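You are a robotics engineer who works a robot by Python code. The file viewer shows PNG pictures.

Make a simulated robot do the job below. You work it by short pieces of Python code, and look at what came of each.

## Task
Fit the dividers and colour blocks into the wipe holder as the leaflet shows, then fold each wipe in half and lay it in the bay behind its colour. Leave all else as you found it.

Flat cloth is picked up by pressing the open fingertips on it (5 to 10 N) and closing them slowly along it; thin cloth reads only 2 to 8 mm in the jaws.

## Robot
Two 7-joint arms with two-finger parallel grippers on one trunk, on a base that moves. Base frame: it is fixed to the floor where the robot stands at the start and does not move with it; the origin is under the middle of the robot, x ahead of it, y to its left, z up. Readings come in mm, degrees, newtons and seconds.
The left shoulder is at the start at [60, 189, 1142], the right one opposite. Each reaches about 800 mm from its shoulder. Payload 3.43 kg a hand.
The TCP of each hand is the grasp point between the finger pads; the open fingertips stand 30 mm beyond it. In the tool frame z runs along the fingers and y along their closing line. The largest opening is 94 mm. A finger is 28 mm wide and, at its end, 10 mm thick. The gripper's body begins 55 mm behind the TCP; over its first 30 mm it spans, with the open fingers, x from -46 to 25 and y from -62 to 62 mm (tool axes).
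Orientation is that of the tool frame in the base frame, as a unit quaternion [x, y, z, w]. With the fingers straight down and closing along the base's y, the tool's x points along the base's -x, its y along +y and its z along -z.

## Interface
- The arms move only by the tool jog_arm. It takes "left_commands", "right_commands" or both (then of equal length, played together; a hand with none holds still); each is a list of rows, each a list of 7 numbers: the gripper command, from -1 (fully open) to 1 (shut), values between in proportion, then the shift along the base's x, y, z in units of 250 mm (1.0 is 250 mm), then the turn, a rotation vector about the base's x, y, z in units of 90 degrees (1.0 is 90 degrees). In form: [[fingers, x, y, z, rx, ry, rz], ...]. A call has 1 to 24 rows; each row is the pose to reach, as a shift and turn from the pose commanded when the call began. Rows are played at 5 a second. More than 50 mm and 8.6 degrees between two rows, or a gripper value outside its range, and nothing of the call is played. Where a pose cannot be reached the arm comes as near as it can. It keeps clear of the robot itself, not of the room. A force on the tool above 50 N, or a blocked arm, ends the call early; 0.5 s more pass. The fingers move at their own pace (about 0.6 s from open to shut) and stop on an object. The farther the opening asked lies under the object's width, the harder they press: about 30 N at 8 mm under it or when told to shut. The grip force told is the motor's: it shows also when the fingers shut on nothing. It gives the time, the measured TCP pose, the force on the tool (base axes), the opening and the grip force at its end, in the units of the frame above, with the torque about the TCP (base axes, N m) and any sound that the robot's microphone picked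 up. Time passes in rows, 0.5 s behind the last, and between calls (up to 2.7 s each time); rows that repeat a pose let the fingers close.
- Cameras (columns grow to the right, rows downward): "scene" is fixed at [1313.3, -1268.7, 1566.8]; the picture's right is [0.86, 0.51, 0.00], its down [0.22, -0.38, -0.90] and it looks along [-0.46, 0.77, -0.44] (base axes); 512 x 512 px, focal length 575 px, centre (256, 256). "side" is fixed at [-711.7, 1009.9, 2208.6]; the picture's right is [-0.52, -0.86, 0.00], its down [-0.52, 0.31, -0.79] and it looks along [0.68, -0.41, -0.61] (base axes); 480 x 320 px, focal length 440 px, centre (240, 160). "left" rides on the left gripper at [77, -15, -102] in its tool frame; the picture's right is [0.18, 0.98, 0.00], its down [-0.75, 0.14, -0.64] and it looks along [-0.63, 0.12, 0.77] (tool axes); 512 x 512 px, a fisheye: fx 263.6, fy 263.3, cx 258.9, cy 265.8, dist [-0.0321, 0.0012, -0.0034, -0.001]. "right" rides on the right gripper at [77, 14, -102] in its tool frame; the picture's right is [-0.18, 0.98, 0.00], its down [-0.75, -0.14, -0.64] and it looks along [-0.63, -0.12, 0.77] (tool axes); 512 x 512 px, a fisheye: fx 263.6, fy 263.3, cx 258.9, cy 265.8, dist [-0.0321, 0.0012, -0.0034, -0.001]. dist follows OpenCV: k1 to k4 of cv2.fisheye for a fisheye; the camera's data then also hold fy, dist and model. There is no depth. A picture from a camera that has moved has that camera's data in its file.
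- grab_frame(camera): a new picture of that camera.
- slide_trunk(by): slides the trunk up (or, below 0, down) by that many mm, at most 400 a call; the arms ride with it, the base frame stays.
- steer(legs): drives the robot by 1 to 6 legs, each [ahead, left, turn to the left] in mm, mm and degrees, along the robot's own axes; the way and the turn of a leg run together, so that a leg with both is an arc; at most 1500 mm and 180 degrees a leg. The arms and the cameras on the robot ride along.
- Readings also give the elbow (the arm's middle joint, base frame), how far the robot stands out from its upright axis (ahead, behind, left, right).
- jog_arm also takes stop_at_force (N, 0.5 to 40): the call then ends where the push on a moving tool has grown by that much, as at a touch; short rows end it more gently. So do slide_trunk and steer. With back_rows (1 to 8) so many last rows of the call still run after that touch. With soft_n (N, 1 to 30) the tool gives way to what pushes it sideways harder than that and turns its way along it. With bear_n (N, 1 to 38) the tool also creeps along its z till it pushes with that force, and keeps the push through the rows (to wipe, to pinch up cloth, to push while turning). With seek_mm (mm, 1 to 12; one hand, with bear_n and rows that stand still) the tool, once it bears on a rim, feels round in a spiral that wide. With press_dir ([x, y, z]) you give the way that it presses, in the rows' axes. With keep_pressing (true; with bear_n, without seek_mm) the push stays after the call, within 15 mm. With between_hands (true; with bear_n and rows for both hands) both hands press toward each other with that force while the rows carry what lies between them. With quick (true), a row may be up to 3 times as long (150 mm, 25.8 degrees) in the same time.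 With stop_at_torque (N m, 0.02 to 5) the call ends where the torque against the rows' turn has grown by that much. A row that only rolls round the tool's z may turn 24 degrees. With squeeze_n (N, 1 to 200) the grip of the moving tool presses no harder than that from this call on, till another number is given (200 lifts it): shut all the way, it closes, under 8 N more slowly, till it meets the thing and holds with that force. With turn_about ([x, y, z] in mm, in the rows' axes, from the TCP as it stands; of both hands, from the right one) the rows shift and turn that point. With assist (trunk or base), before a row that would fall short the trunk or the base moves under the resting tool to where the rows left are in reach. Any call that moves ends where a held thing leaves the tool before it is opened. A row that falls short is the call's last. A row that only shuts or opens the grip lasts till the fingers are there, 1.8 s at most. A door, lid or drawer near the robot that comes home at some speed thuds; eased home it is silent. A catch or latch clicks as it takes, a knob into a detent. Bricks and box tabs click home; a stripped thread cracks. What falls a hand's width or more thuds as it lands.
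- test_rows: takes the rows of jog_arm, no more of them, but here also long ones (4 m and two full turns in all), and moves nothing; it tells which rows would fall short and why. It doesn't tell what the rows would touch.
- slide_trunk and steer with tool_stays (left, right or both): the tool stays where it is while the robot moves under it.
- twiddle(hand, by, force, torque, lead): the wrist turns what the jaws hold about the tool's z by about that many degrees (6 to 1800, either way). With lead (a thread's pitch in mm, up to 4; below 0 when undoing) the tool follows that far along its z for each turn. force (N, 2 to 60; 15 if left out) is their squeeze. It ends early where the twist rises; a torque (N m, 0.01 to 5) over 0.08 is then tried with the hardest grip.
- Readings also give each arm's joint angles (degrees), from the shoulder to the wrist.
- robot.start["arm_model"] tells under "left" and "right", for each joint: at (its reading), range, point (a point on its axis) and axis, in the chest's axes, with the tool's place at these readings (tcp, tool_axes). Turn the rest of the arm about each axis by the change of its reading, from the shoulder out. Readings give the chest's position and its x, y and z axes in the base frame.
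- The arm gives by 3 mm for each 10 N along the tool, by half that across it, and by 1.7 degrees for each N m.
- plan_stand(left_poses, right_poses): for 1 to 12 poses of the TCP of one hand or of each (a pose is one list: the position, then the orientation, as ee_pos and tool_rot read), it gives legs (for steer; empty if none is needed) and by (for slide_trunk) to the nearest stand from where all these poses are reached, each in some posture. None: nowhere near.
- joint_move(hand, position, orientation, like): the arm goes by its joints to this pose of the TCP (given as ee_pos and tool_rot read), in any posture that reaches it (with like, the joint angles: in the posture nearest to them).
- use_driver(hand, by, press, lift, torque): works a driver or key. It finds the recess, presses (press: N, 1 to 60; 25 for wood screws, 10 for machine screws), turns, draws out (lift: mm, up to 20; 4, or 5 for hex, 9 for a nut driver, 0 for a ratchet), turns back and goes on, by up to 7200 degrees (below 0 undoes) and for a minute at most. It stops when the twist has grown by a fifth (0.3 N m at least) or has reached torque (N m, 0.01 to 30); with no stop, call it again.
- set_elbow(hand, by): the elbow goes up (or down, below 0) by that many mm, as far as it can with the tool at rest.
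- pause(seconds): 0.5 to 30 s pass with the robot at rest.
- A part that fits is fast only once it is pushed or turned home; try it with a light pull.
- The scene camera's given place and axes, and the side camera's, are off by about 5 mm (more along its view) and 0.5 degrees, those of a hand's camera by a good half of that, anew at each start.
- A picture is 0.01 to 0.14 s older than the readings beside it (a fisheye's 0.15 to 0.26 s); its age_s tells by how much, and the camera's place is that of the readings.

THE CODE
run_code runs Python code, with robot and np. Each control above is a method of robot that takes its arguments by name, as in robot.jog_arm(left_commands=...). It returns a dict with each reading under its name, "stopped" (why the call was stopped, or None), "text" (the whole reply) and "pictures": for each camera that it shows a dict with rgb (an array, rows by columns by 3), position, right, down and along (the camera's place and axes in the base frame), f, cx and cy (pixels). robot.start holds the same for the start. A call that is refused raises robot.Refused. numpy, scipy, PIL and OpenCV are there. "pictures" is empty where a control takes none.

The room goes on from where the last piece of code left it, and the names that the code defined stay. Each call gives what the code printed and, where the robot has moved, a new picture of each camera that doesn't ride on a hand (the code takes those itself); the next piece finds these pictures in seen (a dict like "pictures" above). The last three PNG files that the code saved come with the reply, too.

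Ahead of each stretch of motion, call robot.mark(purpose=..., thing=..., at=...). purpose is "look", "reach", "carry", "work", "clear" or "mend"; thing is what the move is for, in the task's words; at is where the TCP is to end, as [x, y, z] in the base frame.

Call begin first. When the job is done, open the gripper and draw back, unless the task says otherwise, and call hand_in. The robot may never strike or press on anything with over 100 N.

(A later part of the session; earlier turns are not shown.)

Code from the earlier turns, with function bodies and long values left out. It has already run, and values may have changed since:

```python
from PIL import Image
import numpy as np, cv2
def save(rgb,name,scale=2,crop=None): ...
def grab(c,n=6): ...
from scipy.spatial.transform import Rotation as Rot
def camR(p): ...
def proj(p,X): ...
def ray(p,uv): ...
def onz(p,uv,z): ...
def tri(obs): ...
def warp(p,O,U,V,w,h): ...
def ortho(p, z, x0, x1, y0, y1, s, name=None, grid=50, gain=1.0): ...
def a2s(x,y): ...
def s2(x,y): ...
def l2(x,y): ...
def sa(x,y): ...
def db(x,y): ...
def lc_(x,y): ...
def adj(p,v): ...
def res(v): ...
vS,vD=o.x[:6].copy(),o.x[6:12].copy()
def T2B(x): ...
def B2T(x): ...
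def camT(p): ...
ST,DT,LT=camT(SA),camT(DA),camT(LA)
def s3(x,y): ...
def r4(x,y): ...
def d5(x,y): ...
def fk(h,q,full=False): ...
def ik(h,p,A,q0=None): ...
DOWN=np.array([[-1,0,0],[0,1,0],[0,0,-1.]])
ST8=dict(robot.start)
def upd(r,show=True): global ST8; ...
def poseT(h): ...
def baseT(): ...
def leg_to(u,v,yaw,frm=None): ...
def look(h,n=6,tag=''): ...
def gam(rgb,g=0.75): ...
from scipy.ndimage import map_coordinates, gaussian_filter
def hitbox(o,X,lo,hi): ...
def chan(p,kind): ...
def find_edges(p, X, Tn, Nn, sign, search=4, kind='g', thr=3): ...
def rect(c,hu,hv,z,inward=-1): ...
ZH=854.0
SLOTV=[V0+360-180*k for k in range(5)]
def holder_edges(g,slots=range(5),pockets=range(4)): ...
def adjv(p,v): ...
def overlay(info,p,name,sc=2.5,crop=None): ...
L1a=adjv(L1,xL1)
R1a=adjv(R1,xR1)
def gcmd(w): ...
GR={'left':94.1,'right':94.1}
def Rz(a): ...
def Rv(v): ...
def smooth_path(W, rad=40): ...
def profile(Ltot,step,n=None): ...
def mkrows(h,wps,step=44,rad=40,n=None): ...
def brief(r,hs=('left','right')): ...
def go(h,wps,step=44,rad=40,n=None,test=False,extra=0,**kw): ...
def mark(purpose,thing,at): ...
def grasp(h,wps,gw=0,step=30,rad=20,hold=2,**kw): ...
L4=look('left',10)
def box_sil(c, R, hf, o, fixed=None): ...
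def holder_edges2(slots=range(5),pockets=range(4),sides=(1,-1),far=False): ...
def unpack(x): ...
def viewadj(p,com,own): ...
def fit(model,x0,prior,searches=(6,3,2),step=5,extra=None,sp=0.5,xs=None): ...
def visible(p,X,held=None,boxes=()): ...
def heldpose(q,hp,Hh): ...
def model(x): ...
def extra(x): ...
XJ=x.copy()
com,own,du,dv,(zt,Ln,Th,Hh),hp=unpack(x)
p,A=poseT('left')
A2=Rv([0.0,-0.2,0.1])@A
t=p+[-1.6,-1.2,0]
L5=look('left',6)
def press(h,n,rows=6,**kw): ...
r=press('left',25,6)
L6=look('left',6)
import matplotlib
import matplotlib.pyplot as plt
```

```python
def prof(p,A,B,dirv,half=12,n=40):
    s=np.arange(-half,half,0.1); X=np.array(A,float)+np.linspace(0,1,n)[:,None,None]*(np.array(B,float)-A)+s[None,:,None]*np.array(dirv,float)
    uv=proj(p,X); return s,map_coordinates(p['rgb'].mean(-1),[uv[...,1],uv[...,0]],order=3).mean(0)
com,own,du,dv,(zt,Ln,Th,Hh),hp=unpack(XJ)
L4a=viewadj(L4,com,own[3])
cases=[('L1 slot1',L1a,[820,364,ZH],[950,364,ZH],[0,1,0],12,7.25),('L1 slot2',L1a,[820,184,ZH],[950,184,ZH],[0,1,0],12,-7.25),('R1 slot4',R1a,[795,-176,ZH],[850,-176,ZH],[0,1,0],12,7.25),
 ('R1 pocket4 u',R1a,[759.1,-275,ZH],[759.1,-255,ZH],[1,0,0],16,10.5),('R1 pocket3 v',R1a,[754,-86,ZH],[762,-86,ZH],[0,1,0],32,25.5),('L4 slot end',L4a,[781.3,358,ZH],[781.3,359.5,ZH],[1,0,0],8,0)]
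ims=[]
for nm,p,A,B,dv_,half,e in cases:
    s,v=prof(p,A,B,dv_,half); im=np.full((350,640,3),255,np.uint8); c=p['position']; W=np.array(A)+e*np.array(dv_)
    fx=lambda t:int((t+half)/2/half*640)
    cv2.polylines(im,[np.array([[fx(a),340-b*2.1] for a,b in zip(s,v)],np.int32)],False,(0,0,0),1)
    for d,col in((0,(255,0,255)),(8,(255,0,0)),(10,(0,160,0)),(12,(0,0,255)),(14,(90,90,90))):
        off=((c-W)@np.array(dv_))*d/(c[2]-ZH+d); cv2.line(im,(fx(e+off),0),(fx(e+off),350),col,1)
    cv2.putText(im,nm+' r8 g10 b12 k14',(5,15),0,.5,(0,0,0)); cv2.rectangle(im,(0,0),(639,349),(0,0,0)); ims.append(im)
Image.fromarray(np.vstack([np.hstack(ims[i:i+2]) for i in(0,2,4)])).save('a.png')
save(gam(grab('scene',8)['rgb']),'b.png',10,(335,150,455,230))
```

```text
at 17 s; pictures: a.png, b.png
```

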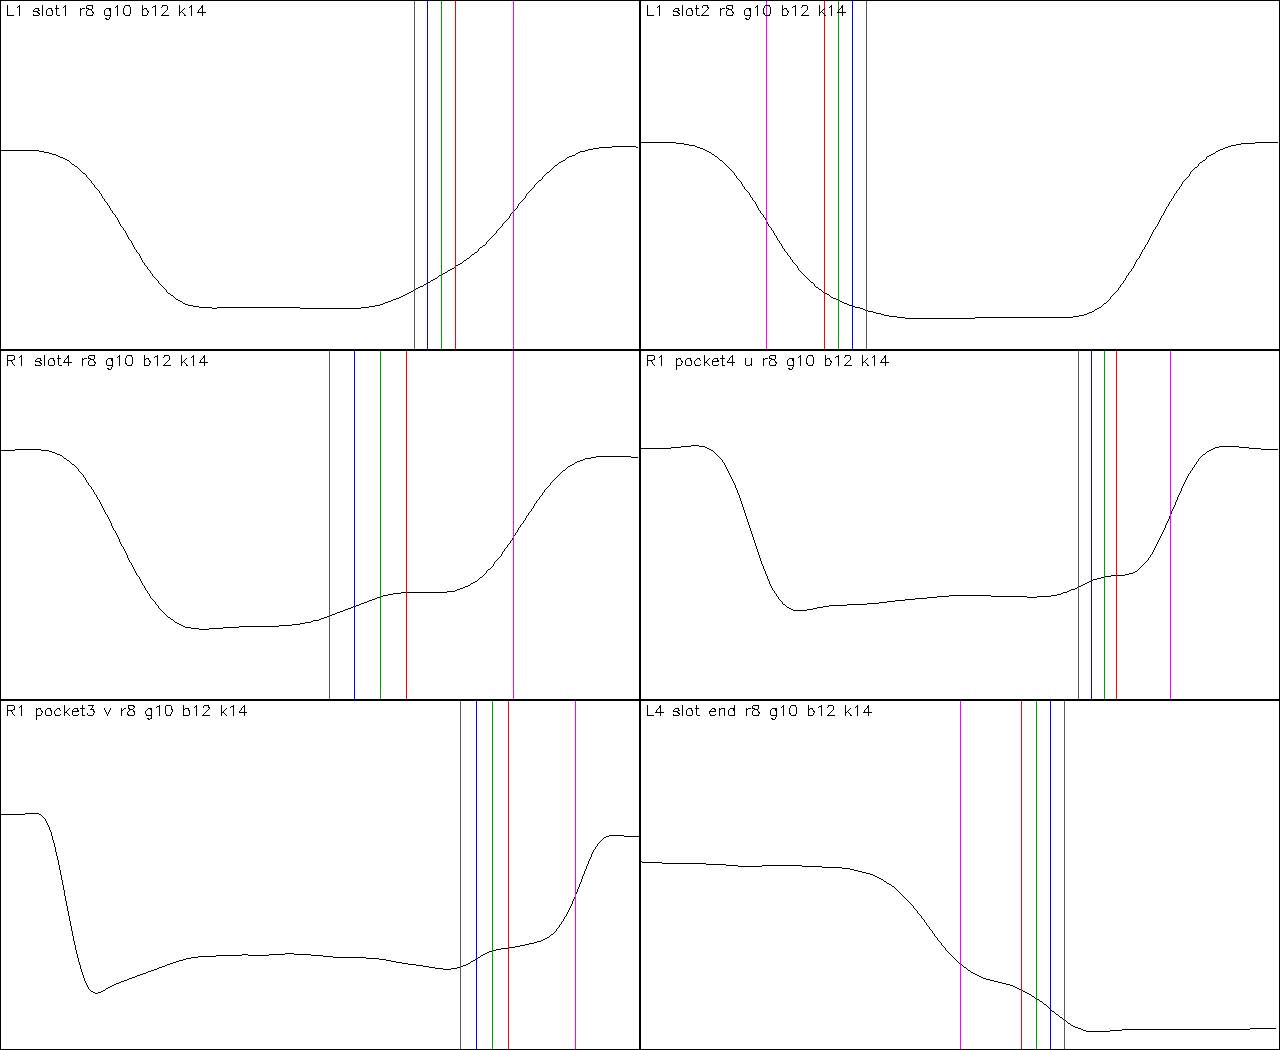

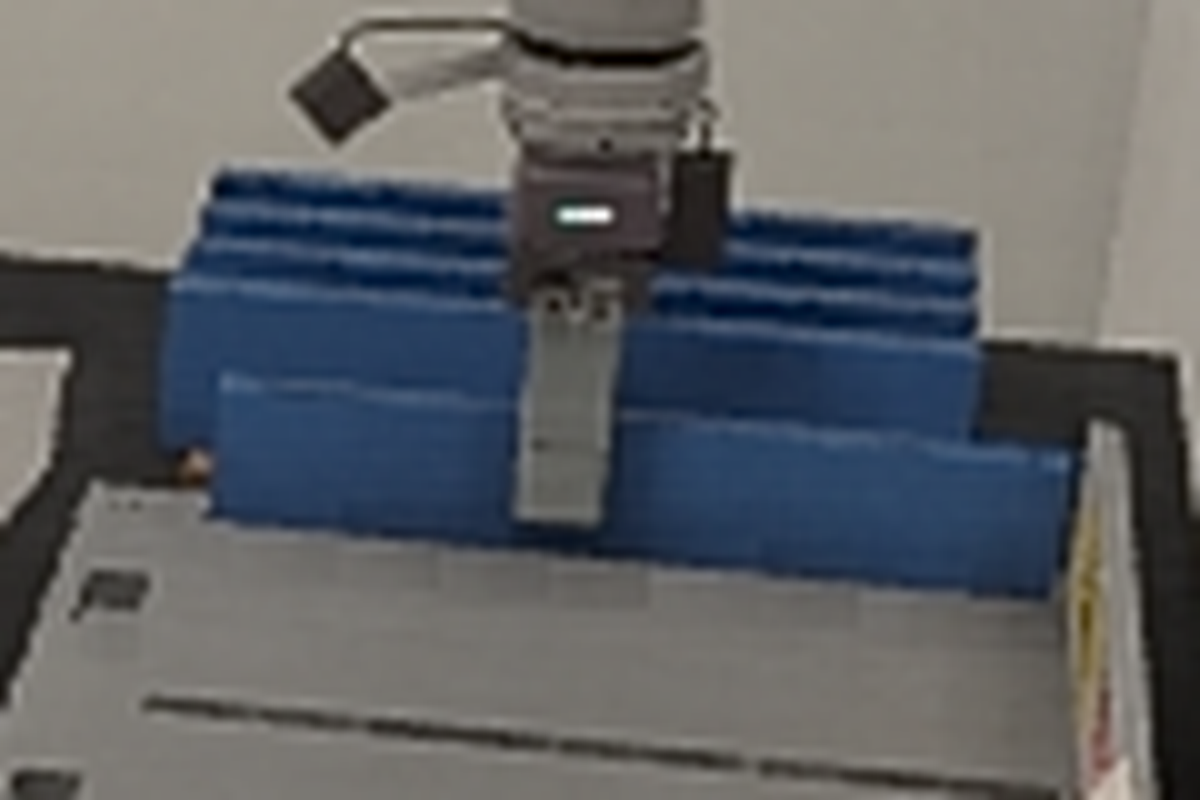

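```python
def fixed(c,n=10):
    p=grab(c,n); return camT(adj(p,vS if c=='scene' else vD))
S2=fixed('scene',16)
def profc(p,A,B,dirv,lo,hi,n=80):
    s=np.arange(lo,hi,0.1); X=np.array(A,float)+np.linspace(0,1,n)[:,None,None]*(np.array(B,float)-A)+s[None,:,None]*np.array(dirv,float)
    uv=proj(p,X); return s,np.stack([map_coordinates(p['rgb'][...,c],[uv[...,1],uv[...,0]],order=3).mean(0) for c in range(3)],-1)
def plots(cases,name,W=1200,H=260):
    ims=[]
    for nm,(s,v) in cases:
        im=np.full((H,W,3),255,np.uint8); fx=lambda t:int((t-s[0])/(s[-1]-s[0])*W)
        for t in np.arange(np.ceil(s[0]/2)*2,s[-1],2):
            cv2.line(im,(fx(t),0),(fx(t),H),(150,150,150) if t%10==0 else (230,230,230),1)
            if t%10==0: cv2.putText(im,'%d'%t,(fx(t)+2,H-4),0,.45,(0,0,0))
        for c in range(3): cv2.polylines(im,[np.array([[fx(a),H-10-b*1.5] for a,b in zip(s,v[:,c])],np.int32)],False,tuple(int(200*(k==c)) for k in range(3)),1)
        cv2.putText(im,nm,(5,15),0,.5,(0,0,0)); ims.append(im)
    Image.fromarray(np.vstack(ims)).save(name)
plots([('rack d1',profc(ST,[825,458,0],[975,458,0],[0,0,1],830,920)),('inst near',profc(S2,[790,357,0],[870,357,0],[0,0,1],830,920)),('inst far',profc(S2,[930,357,0],[1060,357,0],[0,0,1],830,920)),('empty slot',profc(ST,[830,357,0],[1040,357,0],[0,0,1],830,920))],'a.png')
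```

```text
at 17 s; pictures: a.png
```

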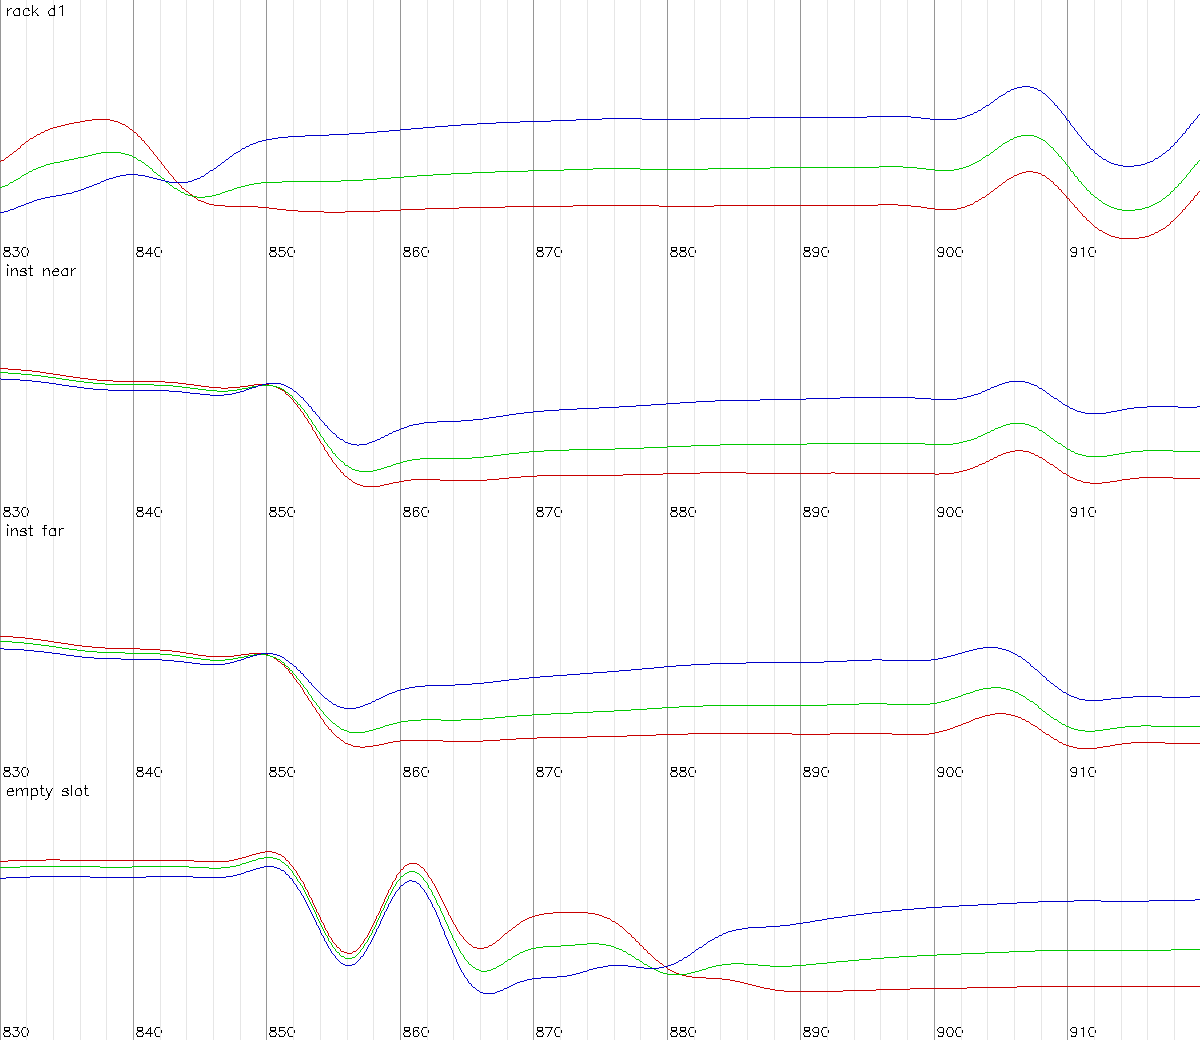

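```python
r=robot.grab_frame(camera='left'); print(r['text']); print(r.keys())
```

```text
taken
dict_keys(['stopped', 'text', 'taken', 'pictures'])
at 17 s; pictures: none, as the robot has not moved
```

```python
def nudge(h,d,n=2,hold=1,**kw):
    rows=[[gcmd(GR[h])]+list(map(float,T2B(np.array(d,float)*(i+1)/n)/250))+[0,0,0] for i in range(n)]; rows+=[rows[-1]]*hold
    r=upd(robot.jog_arm(**{h+'_commands':rows},**kw),False); brief(r,(h,)); return r
mark('work','divider',poseT('left')[0]+[0,0,3])
r=nudge('left',[0,0,3],2,1)
```

```text
left tcp [896.87 365.53 902.9 ] rot [ 0.07 -0.36  0.06] F [-1.99 -1.64 15.7 ] T [ 0.01 -0.24  0.04] w 18.2 gf 29.9
  t 18.0 stopped: None | left joints allow a turn about the tool's z of: [160.0, -180.0]
at 18 s; pictures: scene, side
```

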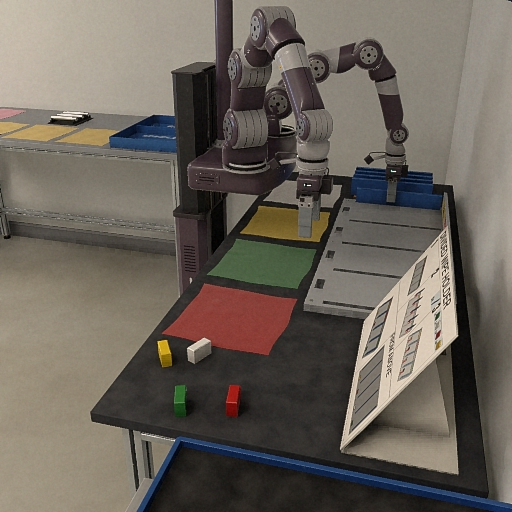

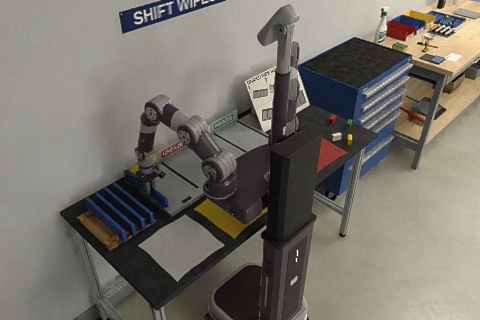

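```python
r=nudge('left',[0,0,9],3,1)
```

```text
left tcp [896.72 365.77 904.6 ] rot [0.   0.   0.06] F [ 0.54 -2.63 -3.  ] T [-0.16  0.03 -0.02] w 18.2 gf 30.2
  t 18.9 stopped: None | left joints allow a turn about the tool's z of: [160.0, -180.0]
at 19 s; pictures: scene, side
```

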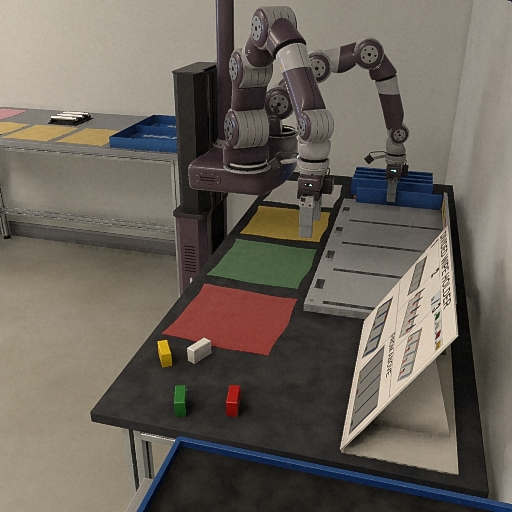

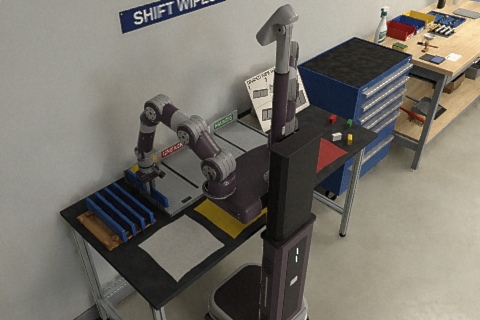

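```python
mark('work','divider',poseT('left')[0]+[0,0,-3])
r=press('left',37,10)
print([ (k,v) for k,v in r.items() if 'sound' in k or 'mean' in k])
```

```text
left tcp [897.57 365.44 898.6 ] rot [ 0.14 -0.71  0.17] F [-3.28 -2.95 30.9 ] T [-0.09 -0.01  0.07] w 17.8 gf 30.1
  t 21.1 stopped: None | left joints allow a turn about the tool's z of: [160.0, -180.0]
[('left_mean force', [-1.73, -2.89, 25.55]), ('right_mean force', [-0.02, -0.15, 0.15])]
at 21 s; pictures: scene, side
```

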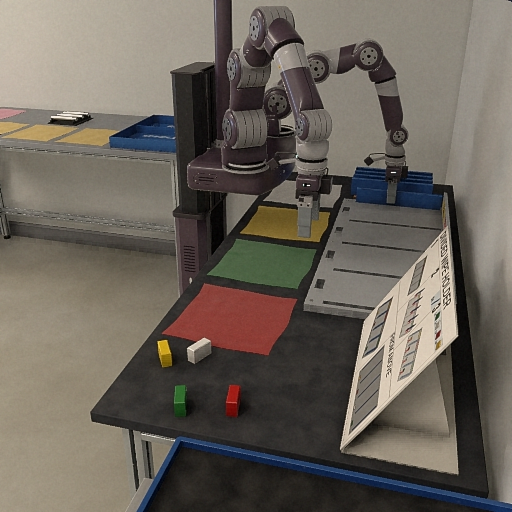

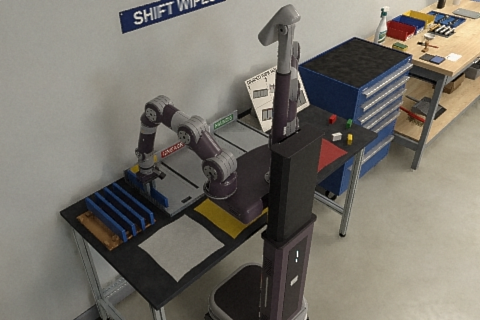

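```python
L7=look('left',6); S3=fixed('scene',16)
a=gam(L6['rgb'])[0:230,240:380]; b=gam(L7['rgb'])[0:230,240:380]
save(np.hstack([a,b]),'a.png',4.5)
plots([('inst near before',profc(S2,[790,357,0],[870,357,0],[0,0,1],830,920)),('inst near now',profc(S3,[790,357,0],[870,357,0],[0,0,1],830,920)),('inst far before',profc(S2,[930,357,0],[1060,357,0],[0,0,1],830,920)),('far now',profc(S3,[930,357,0],[1060,357,0],[0,0,1],830,920))],'b.png')
```

```text
at 21 s; pictures: a.png, b.png
```

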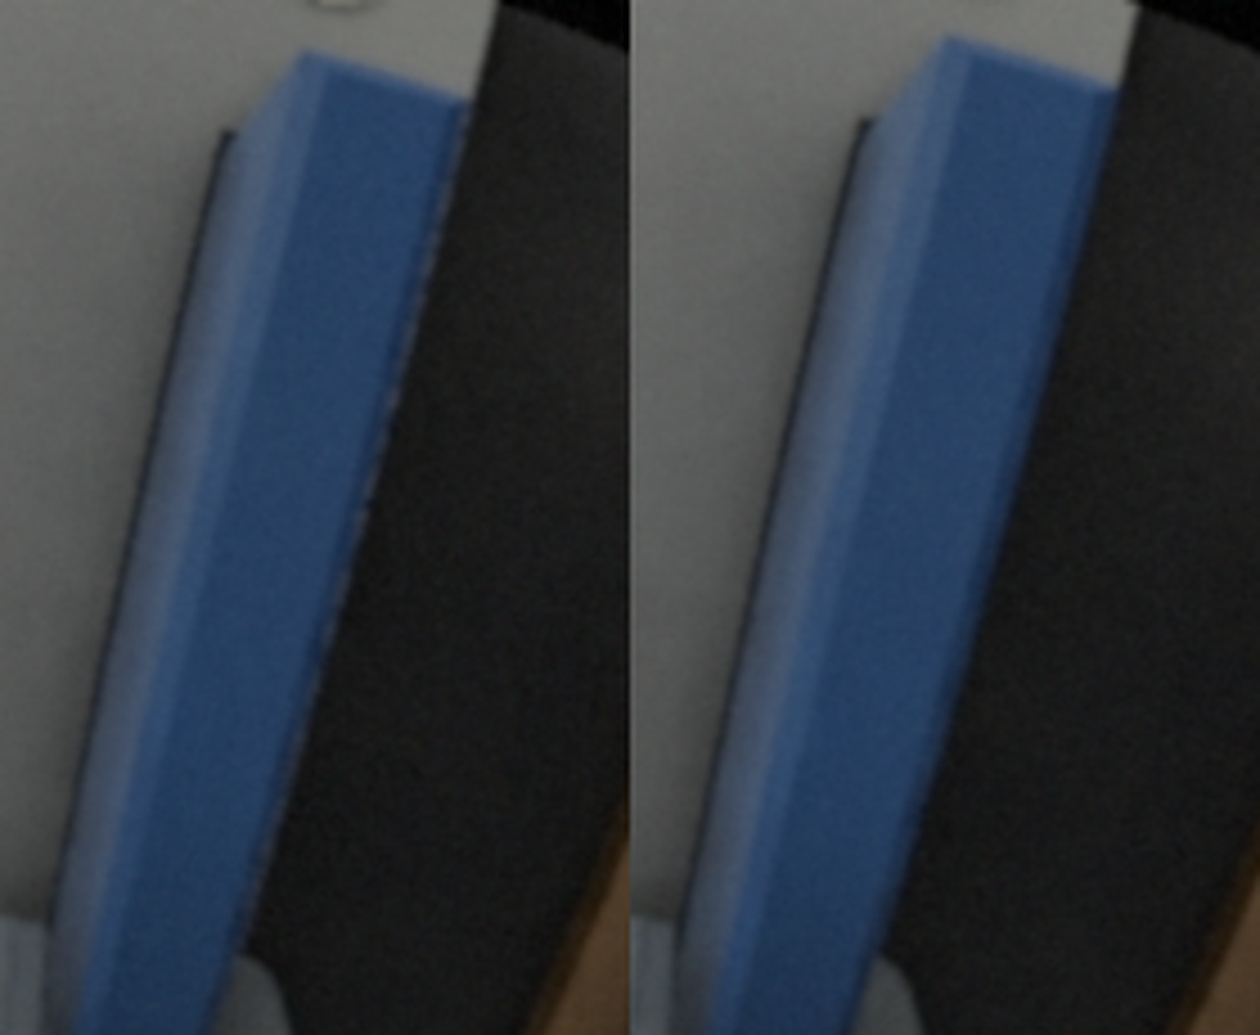

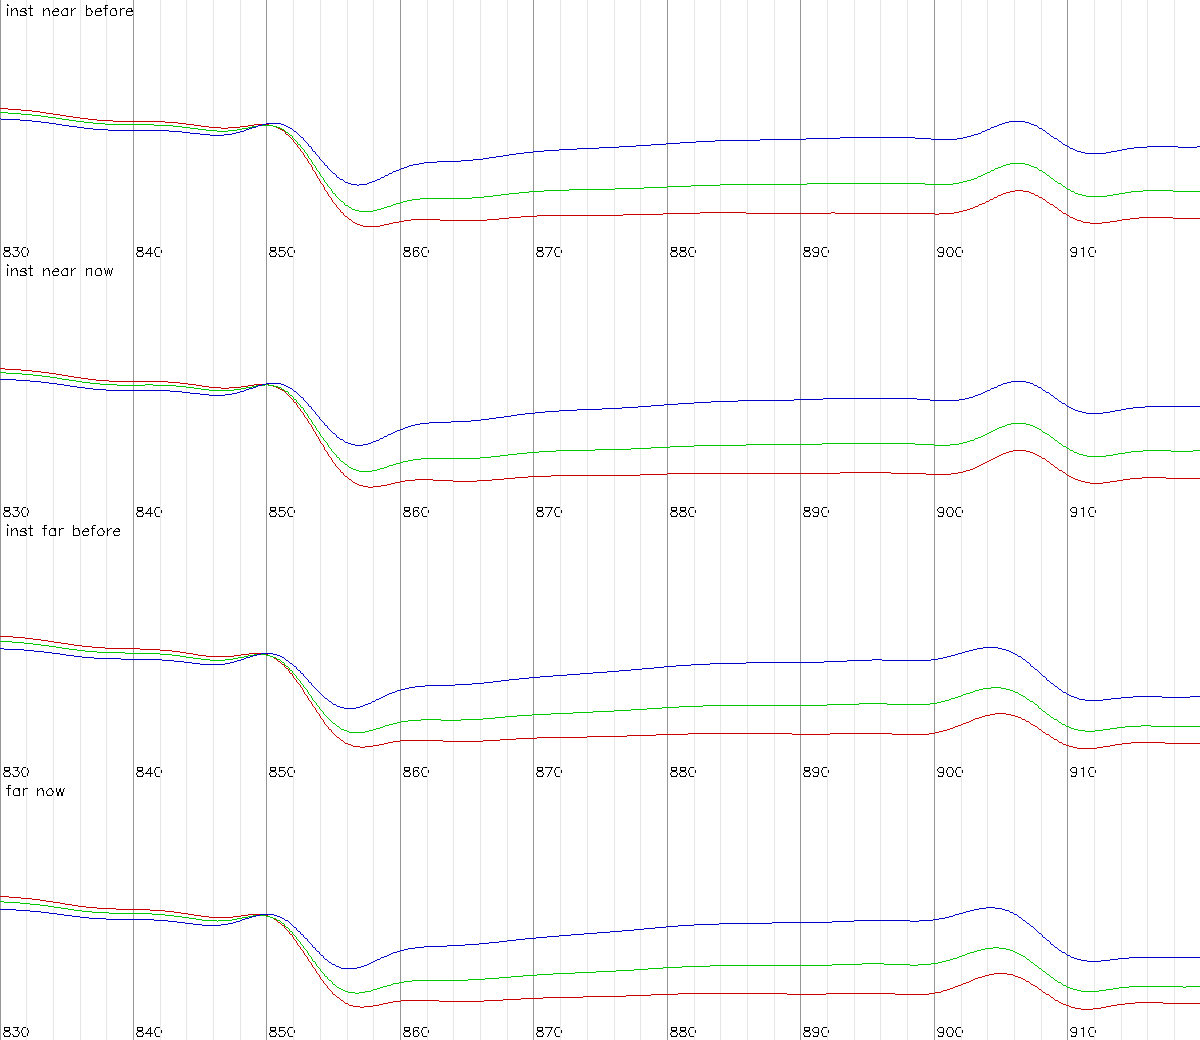

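```python
mark('work','divider',poseT('left')[0]+[0,0,2])
r=nudge('left',[0,0,14],4,1)
```

```text
left tcp [897.65 365.73 898.9 ] rot [-0.19 -0.55  0.06] F [ 0.31 -3.5  -1.6 ] T [-0.16 -0.27  0.06] w 18.2 gf 29.9
  t 22.2 stopped: None | left joints allow a turn about the tool's z of: [160.0, -180.0]
at 22 s; pictures: scene, side
```

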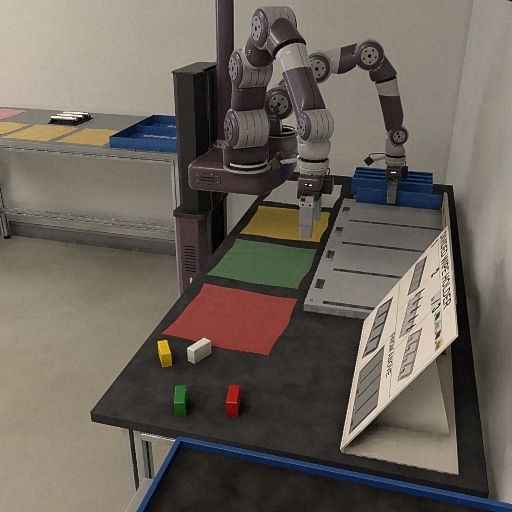

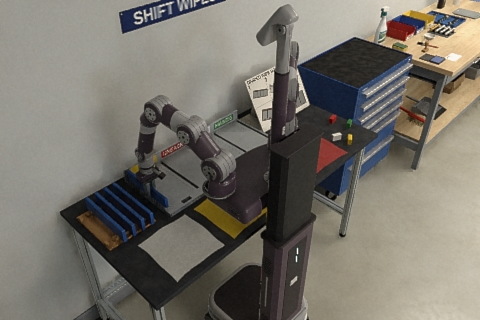

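```python
r=nudge('left',[0,0,2.5],1,1)
```

```text
left tcp [897.33 365.72 901.1 ] rot [-0.01 -0.11  0.17] F [ 0.22 -1.1  -2.6 ] T [-0.03  0.03  0.05] w 18.2 gf 30.1
  t 22.8 stopped: None | left joints allow a turn about the tool's z of: [160.0, -180.0]
at 23 s; pictures: scene, side
```

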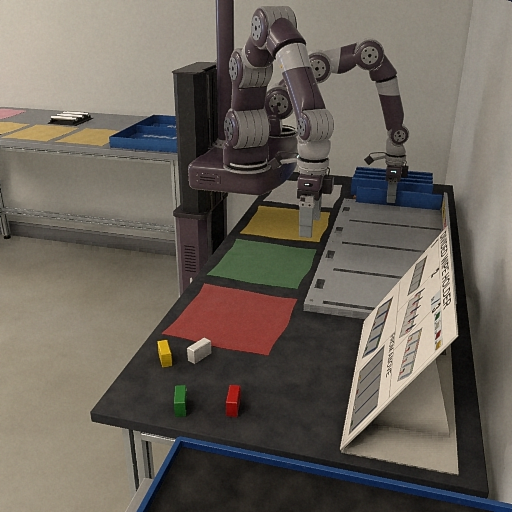

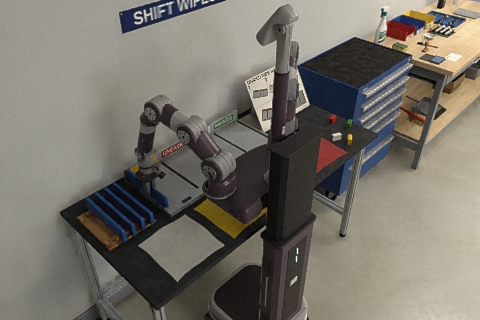

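```python
def release_and_go(h,wopen,wps,pre=None,step=42,rad=28,close=None,nopen=2):
    # optional small set-down, open, then the path; optionally shut at its end
    p,A=poseT(h); g0=GR[h]; d=np.zeros(3) if pre is None else np.array(pre,float)
    sh=list(map(float,T2B(d)/250))+[0,0,0]
    head=([[gcmd(g0)]+sh] if pre is not None else [])+[[gcmd(wopen)]+sh]*nopen
    GR[h]=wopen; rows,g=mkrows(h,wps,step,rad); rows=head+rows
    if close is not None: rows+=[[gcmd(close)]+rows[-1][1:]]*2; g=close
    assert len(rows)<=24,len(rows)
    r=upd(robot.jog_arm(**{h+'_commands':rows}),False); GR[h]=g; brief(r,(h,)); return r
mark('clear','divider',poseT('left')[0]+[0,0,-3])
rows=[[1,0,0,-3.2/250,0,0,0],[1,0,0,-3.2/250,0,0,0],[gcmd(33),0,0,-3.2/250,0,0,0]]
r=upd(robot.jog_arm(left_commands=rows),False); GR['left']=33; brief(r,('left',))
mark('reach','divider',[868,603,904])
grasp('left',[([897,365.6,965],DOWN,33),([868,603,965],DOWN,33),([868,603,904],DOWN,33)],step=42,rad=24)
L8=look('left',6); save(gam(L8['rgb']),'a.png',2)
```

```text
left tcp [896.45 366.68 897.7 ] rot [-0.03 -0.23  0.17] F [ 0.14 -0.24  0.2 ] T [0.02 0.   0.  ] w 33.2 gf 0.1
  t 23.7 stopped: None | left joints allow a turn about the tool's z of: [160.0, -180.0]
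left tcp [868.72 602.8  903.9 ] rot [0.01 0.11 0.06] F [-0.17  0.15  0.1 ] T [ 0.05 -0.11  0.02] w 18.2 gf 29.9
  t 27.4 stopped: None | left joints allow a turn about the tool's z of: [130.0, -210.0]
at 27 s; pictures: scene, side, a.png
```

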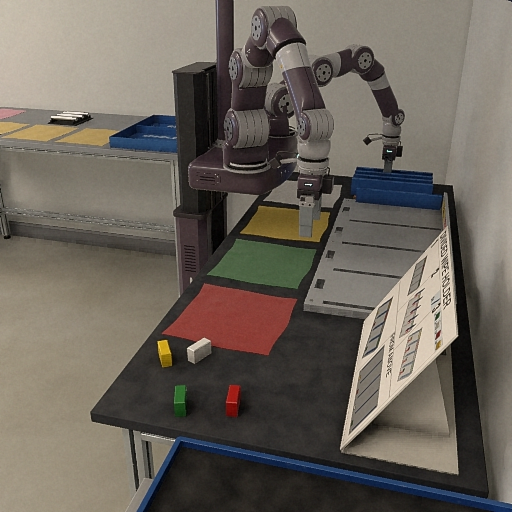

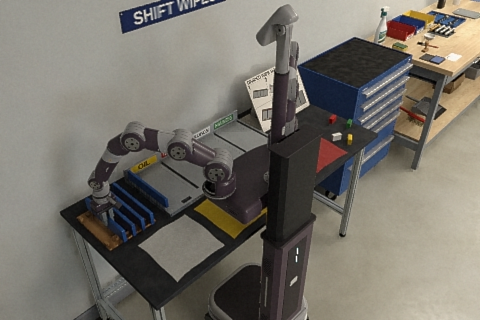

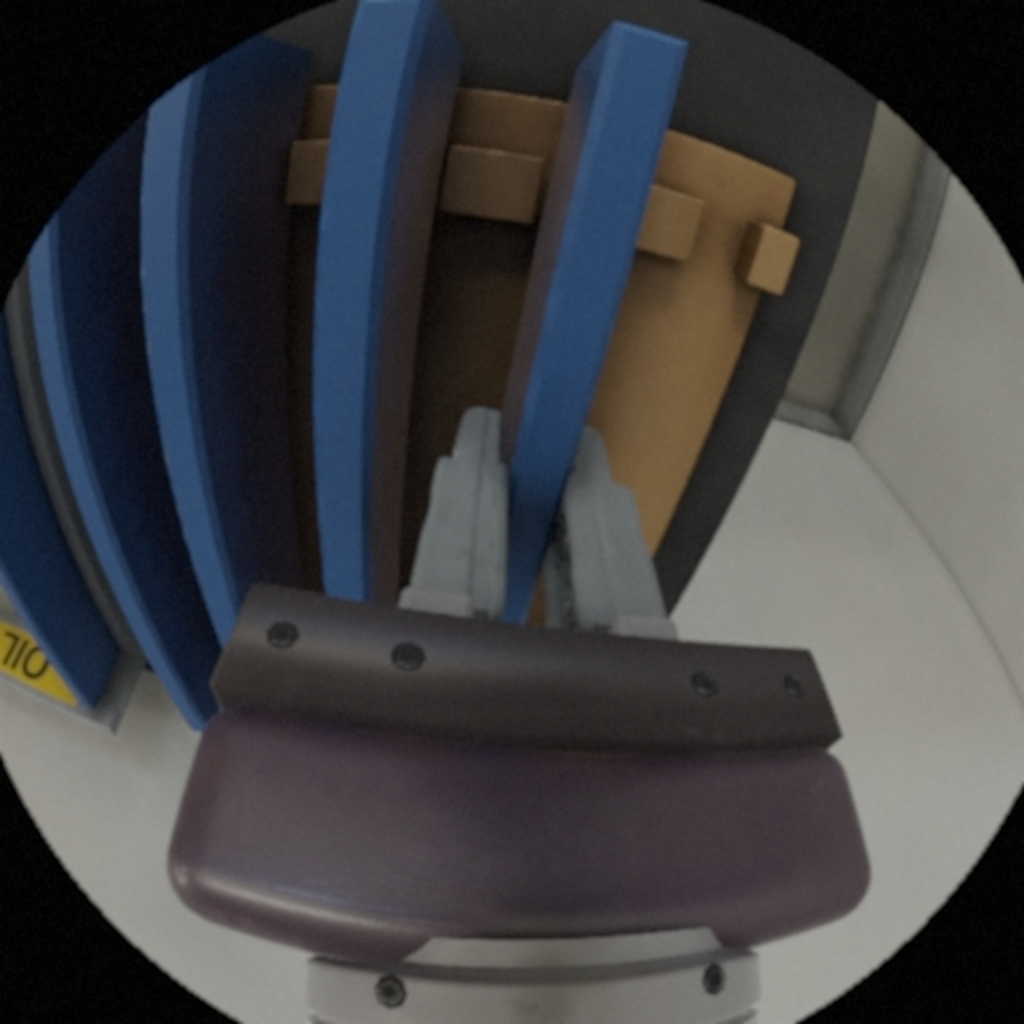

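```python
HP0=unpack(XJ)[5].copy(); DD=unpack(XJ)[4][1:].copy()
def fit_hover(p,k,inst,c0=None,name='a.png'):
    p['my']=2.5; chan(p,'r'); chan(p,'br'); Ln,Th,Hh=DD; kk={}
    bx=[([780,SLOTV[j]-8.5,840],[1068,SLOTV[j]+8.5,906]) for j in inst]
    def model(x):
        q=adjv(p,x[:6]); E=[]
        E+=[(q,A,B,N,s,'r',lambda X,q=q:visible(q,X,([-175,-4.7,0],[116,11,60]),bx)) for A,B,N,s in holder_edges2(slots=[j for j in range(5) if j not in inst],sides=(-1,) if inst else (1,))]
        for j in inst:
            sg=np.sign(p['position'][1]-SLOTV[j])
            if abs(j-k)<=2: E.append((q,np.array([783,SLOTV[j]+sg*7.1,ZH]),np.array([1060,SLOTV[j]+sg*7.1,ZH]),np.array([0,sg,0.]),1,'r',lambda X,q=q,j=j:visible(q,X,([-175,-4.7,0],[116,11,60]),[b for b,i in zip(bx,inst) if i!=j])))
        c,Rd=heldpose(q,x[6:],Hh)
        es=box_sil(c,Rd,[Ln/2,Th/2,Hh/2],q['position'],kk.get('h')); kk['h']=[e[0] for e in es]
        for key,A,B,N in es: E.append((q,A,B,N,-1,'br',lambda X,q=q:visible(q,X)))
        return E
    x0=np.r_[[-2.7,-4,0.7,0,-0.5,-0.08] if c0 is None else c0,HP0]
    x,info=fit(model,x0,[2,2,1,.3,.3,.3,2,.3,.5,.1,.2,.15],(5,3,2),step=4)
    c,Rd=heldpose(adjv(p,x[:6]),x[6:],Hh); b=c-Rd@[0,0,Hh/2]; rv=np.degrees(Rot.from_matrix(Rd).as_rotvec())
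    print('cam',x[:6],'held',x[6:],info['n'],round(info['med'],2)); print('bottom',b,'off',b[:2]-[924.3,SLOTV[k]],'rot',rv)
    if name: overlay(info,p,name)
    return x,b,rv
_=fit_hover(L4,0,[],name=None)
mark('carry','divider',[897,185.4,930])
go('left',[([868.7,602.8,990],DOWN,0),([897,185.4,985],DOWN,0),([897,185.4,930],DOWN,0)],step=44,rad=28)
L9=look('left',10)
x,b,rv=fit_hover(L9,1,[0])
```

```text
cam [-2.79 -4.35  1.09  0.14 -0.56 -0.01] held [30.33  2.89  3.48 -1.04  0.88  0.07] 235 0.08
bottom [926.17 365.07 881.22] off [1.87 1.07] rot [-0.55  0.39 -0.01]
left tcp [896.53 185.38 930.7 ] rot [ 0.23 -0.03  0.06] F [ 0.   0.  -2.1] T [-0.01  0.05  0.  ] w 18.2 gf 30.1
  t 31.4 stopped: None | left joints allow a turn about the tool's z of: [190.0, -150.0]
cam [-3.39 -6.21 -0.73 -0.09 -0.48 -0.11] held [30.16  2.64  3.07 -0.99  0.9   0.12] 302 0.09
bottom [923.74 180.57 872.54] off [-0.56 -3.43] rot [-0.85  0.38  0.07]
at 31 s; pictures: scene, side, a.png
```

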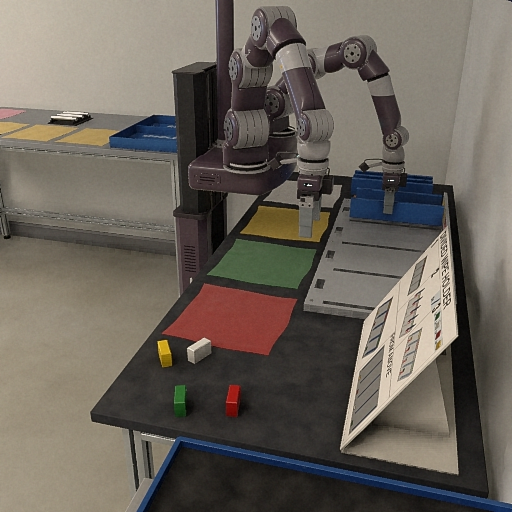

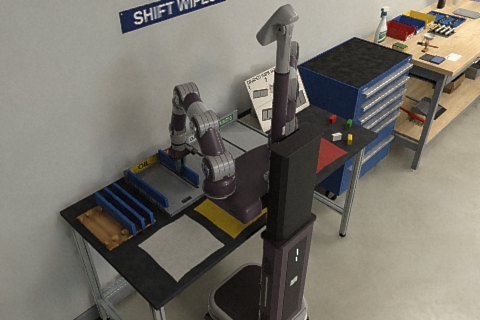

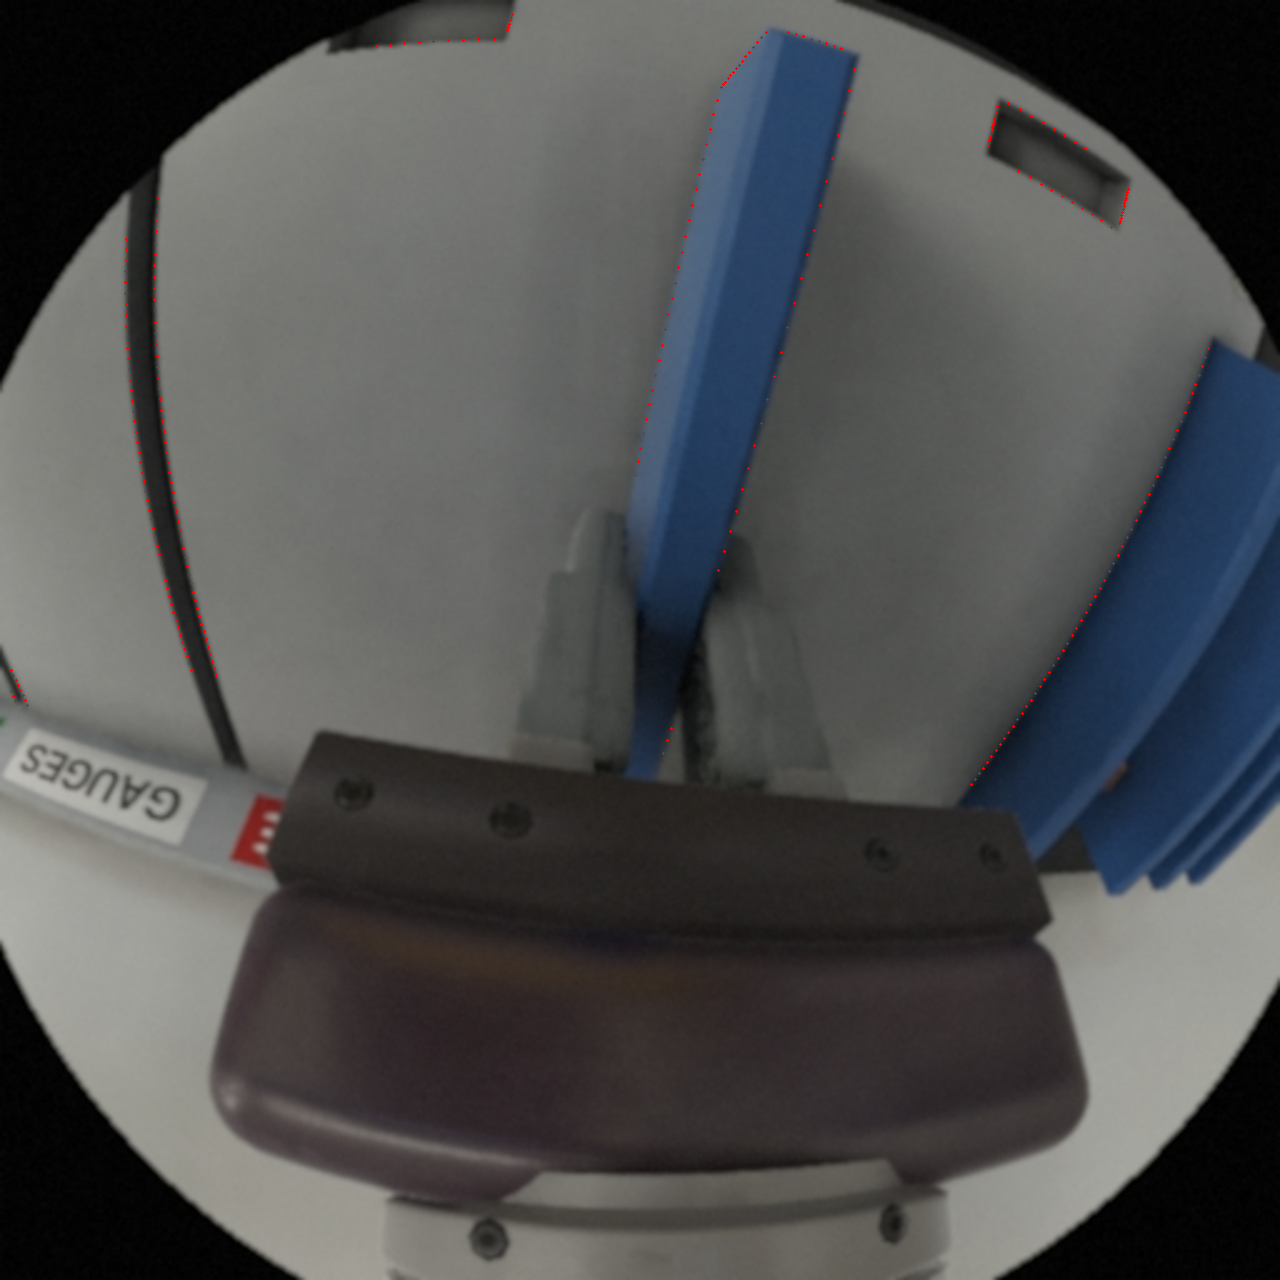

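```python
def insert(b,rv,k,tu=0.5,tv=-0.4,F=10):
    p,A=poseT('left'); A2=Rv([0,-(rv[1]-0.25)*0.7,-(rv[2]-0.08)])@A
    t=p+[924.3+tu-b[0],SLOTV[k]+tv-b[1],0]; dz=b[2]-847.1
    print('expect z',p[2]-dz)
    mark('carry','divider',t-[0,0,dz])
    r=go('left',[(t+[0,0,-(dz-17)*0.7],A2,0),(t+[0,0,-dz-8],A2,0)],step=6,rad=3,stop_at_force=F)
    return poseT('left')[0][2]-(p[2]-dz)
print(insert(b,rv,1))
L10=look('left',6); save(gam(L10['rgb']),'a.png',2)
```

```text
expect z 905.2638834321767
left tcp [898.39 187.68 902.5 ] rot [ 0.23 -0.03  0.06] F [ 0.67 -0.59 -0.1 ] T [-0.01  0.01  0.03] w 18.2 gf 30.1
  t 33.7 stopped: stopped in row 8 (left hand): the force on the tool changed by as much as was asked; the commanded pose now lies on the row's line, as far along as the tool got | left joints allow a turn about the tool's z of: [180.0, -150.0] | stopped in row 8 (left hand): the force on the tool changed by as much as was asked; the commanded pose now lies on the row's line, as far along as the tool got
-2.7638834321767263
at 34 s; pictures: scene, side, a.png
```

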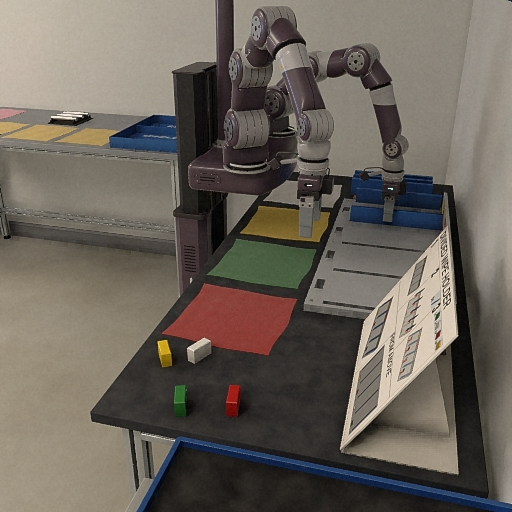

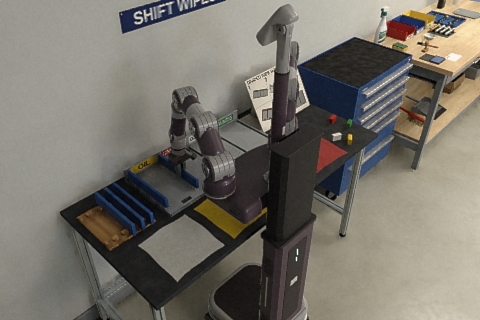

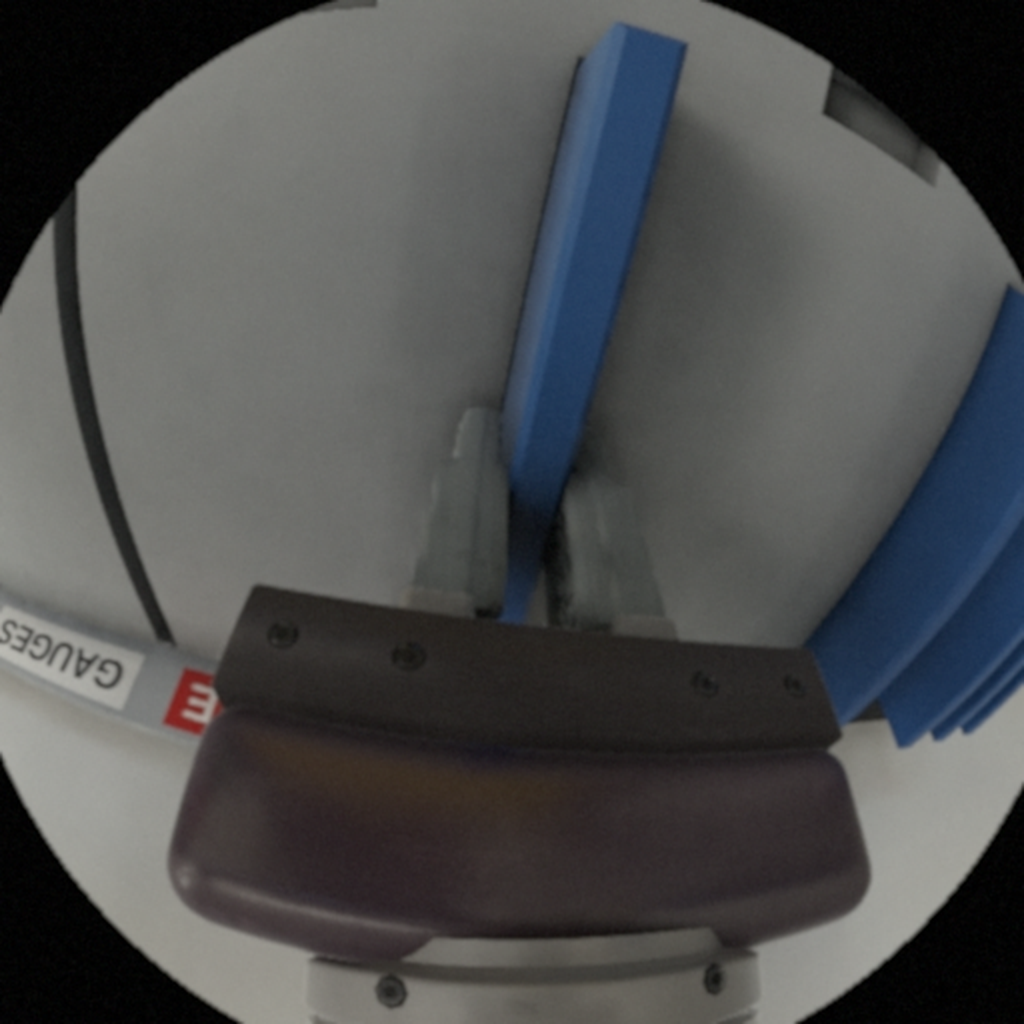

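```python
def letgo(h,w,thing):
    mark('clear',thing,poseT(h)[0])
    r=upd(robot.jog_arm(**{h+'_commands':[[gcmd(w),0,0,0,0,0,0]]}),False); GR[h]=w; brief(r,(h,))
def fetch_div(v):
    p,A=poseT('left'); mark('reach','divider',[868,v,904])
    grasp('left',[([p[0],p[1],965],DOWN,33),([868,v,965],DOWN,33),([868,v,904],DOWN,33)],step=44,rad=24)
    assert 16<ST8['left_gripper_width']<20
letgo('left',33,'divider'); fetch_div(557.2)
mark('carry','divider',[898,9,930])
go('left',[([868,557.2,990],DOWN,0),([898,9,985],DOWN,0),([898,9,930],DOWN,0)],step=46,rad=28)
L11=look('left',10)
x,b,rv=fit_hover(L11,2,[0,1],c0=[-3.5,-7,-1,-.1,-.5,-.1])
```

```text
left tcp [897.67 188.49 901.6 ] rot [0.24 0.08 0.17] F [-0.05 -0.19  0.3 ] T [ 0.03 -0.02  0.  ] w 33.2 gf 0.1
  t 34.0 stopped: None | left joints allow a turn about the tool's z of: [180.0, -150.0]
left tcp [867.77 556.78 904.9 ] rot [ 0.1  -0.13 -0.18] F [-0.06  0.53  0.7 ] T [0.06 0.05 0.02] w 18.2 gf 30.0
  t 38.4 stopped: None | left joints allow a turn about the tool's z of: [130.0, -210.0]
left tcp [898.55   8.63 929.8 ] rot [-0.1   0.13  0.06] F [ 0.1  -0.03 -2.1 ] T [ 0.01  0.07 -0.01] w 18.2 gf 30.0
  t 42.6 stopped: None | left joints allow a turn about the tool's z of: [210.0, -130.0]
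cam [-4.78 -5.94  0.56 -0.43 -0.38 -0.01] held [30.32  2.32  3.44 -1.17  0.97 -0.01] 374 0.11
bottom [923.98   2.47 872.94] off [-0.32 -1.53] rot [-1.71  0.72  0.03]
at 43 s; pictures: scene, side, a.png
```

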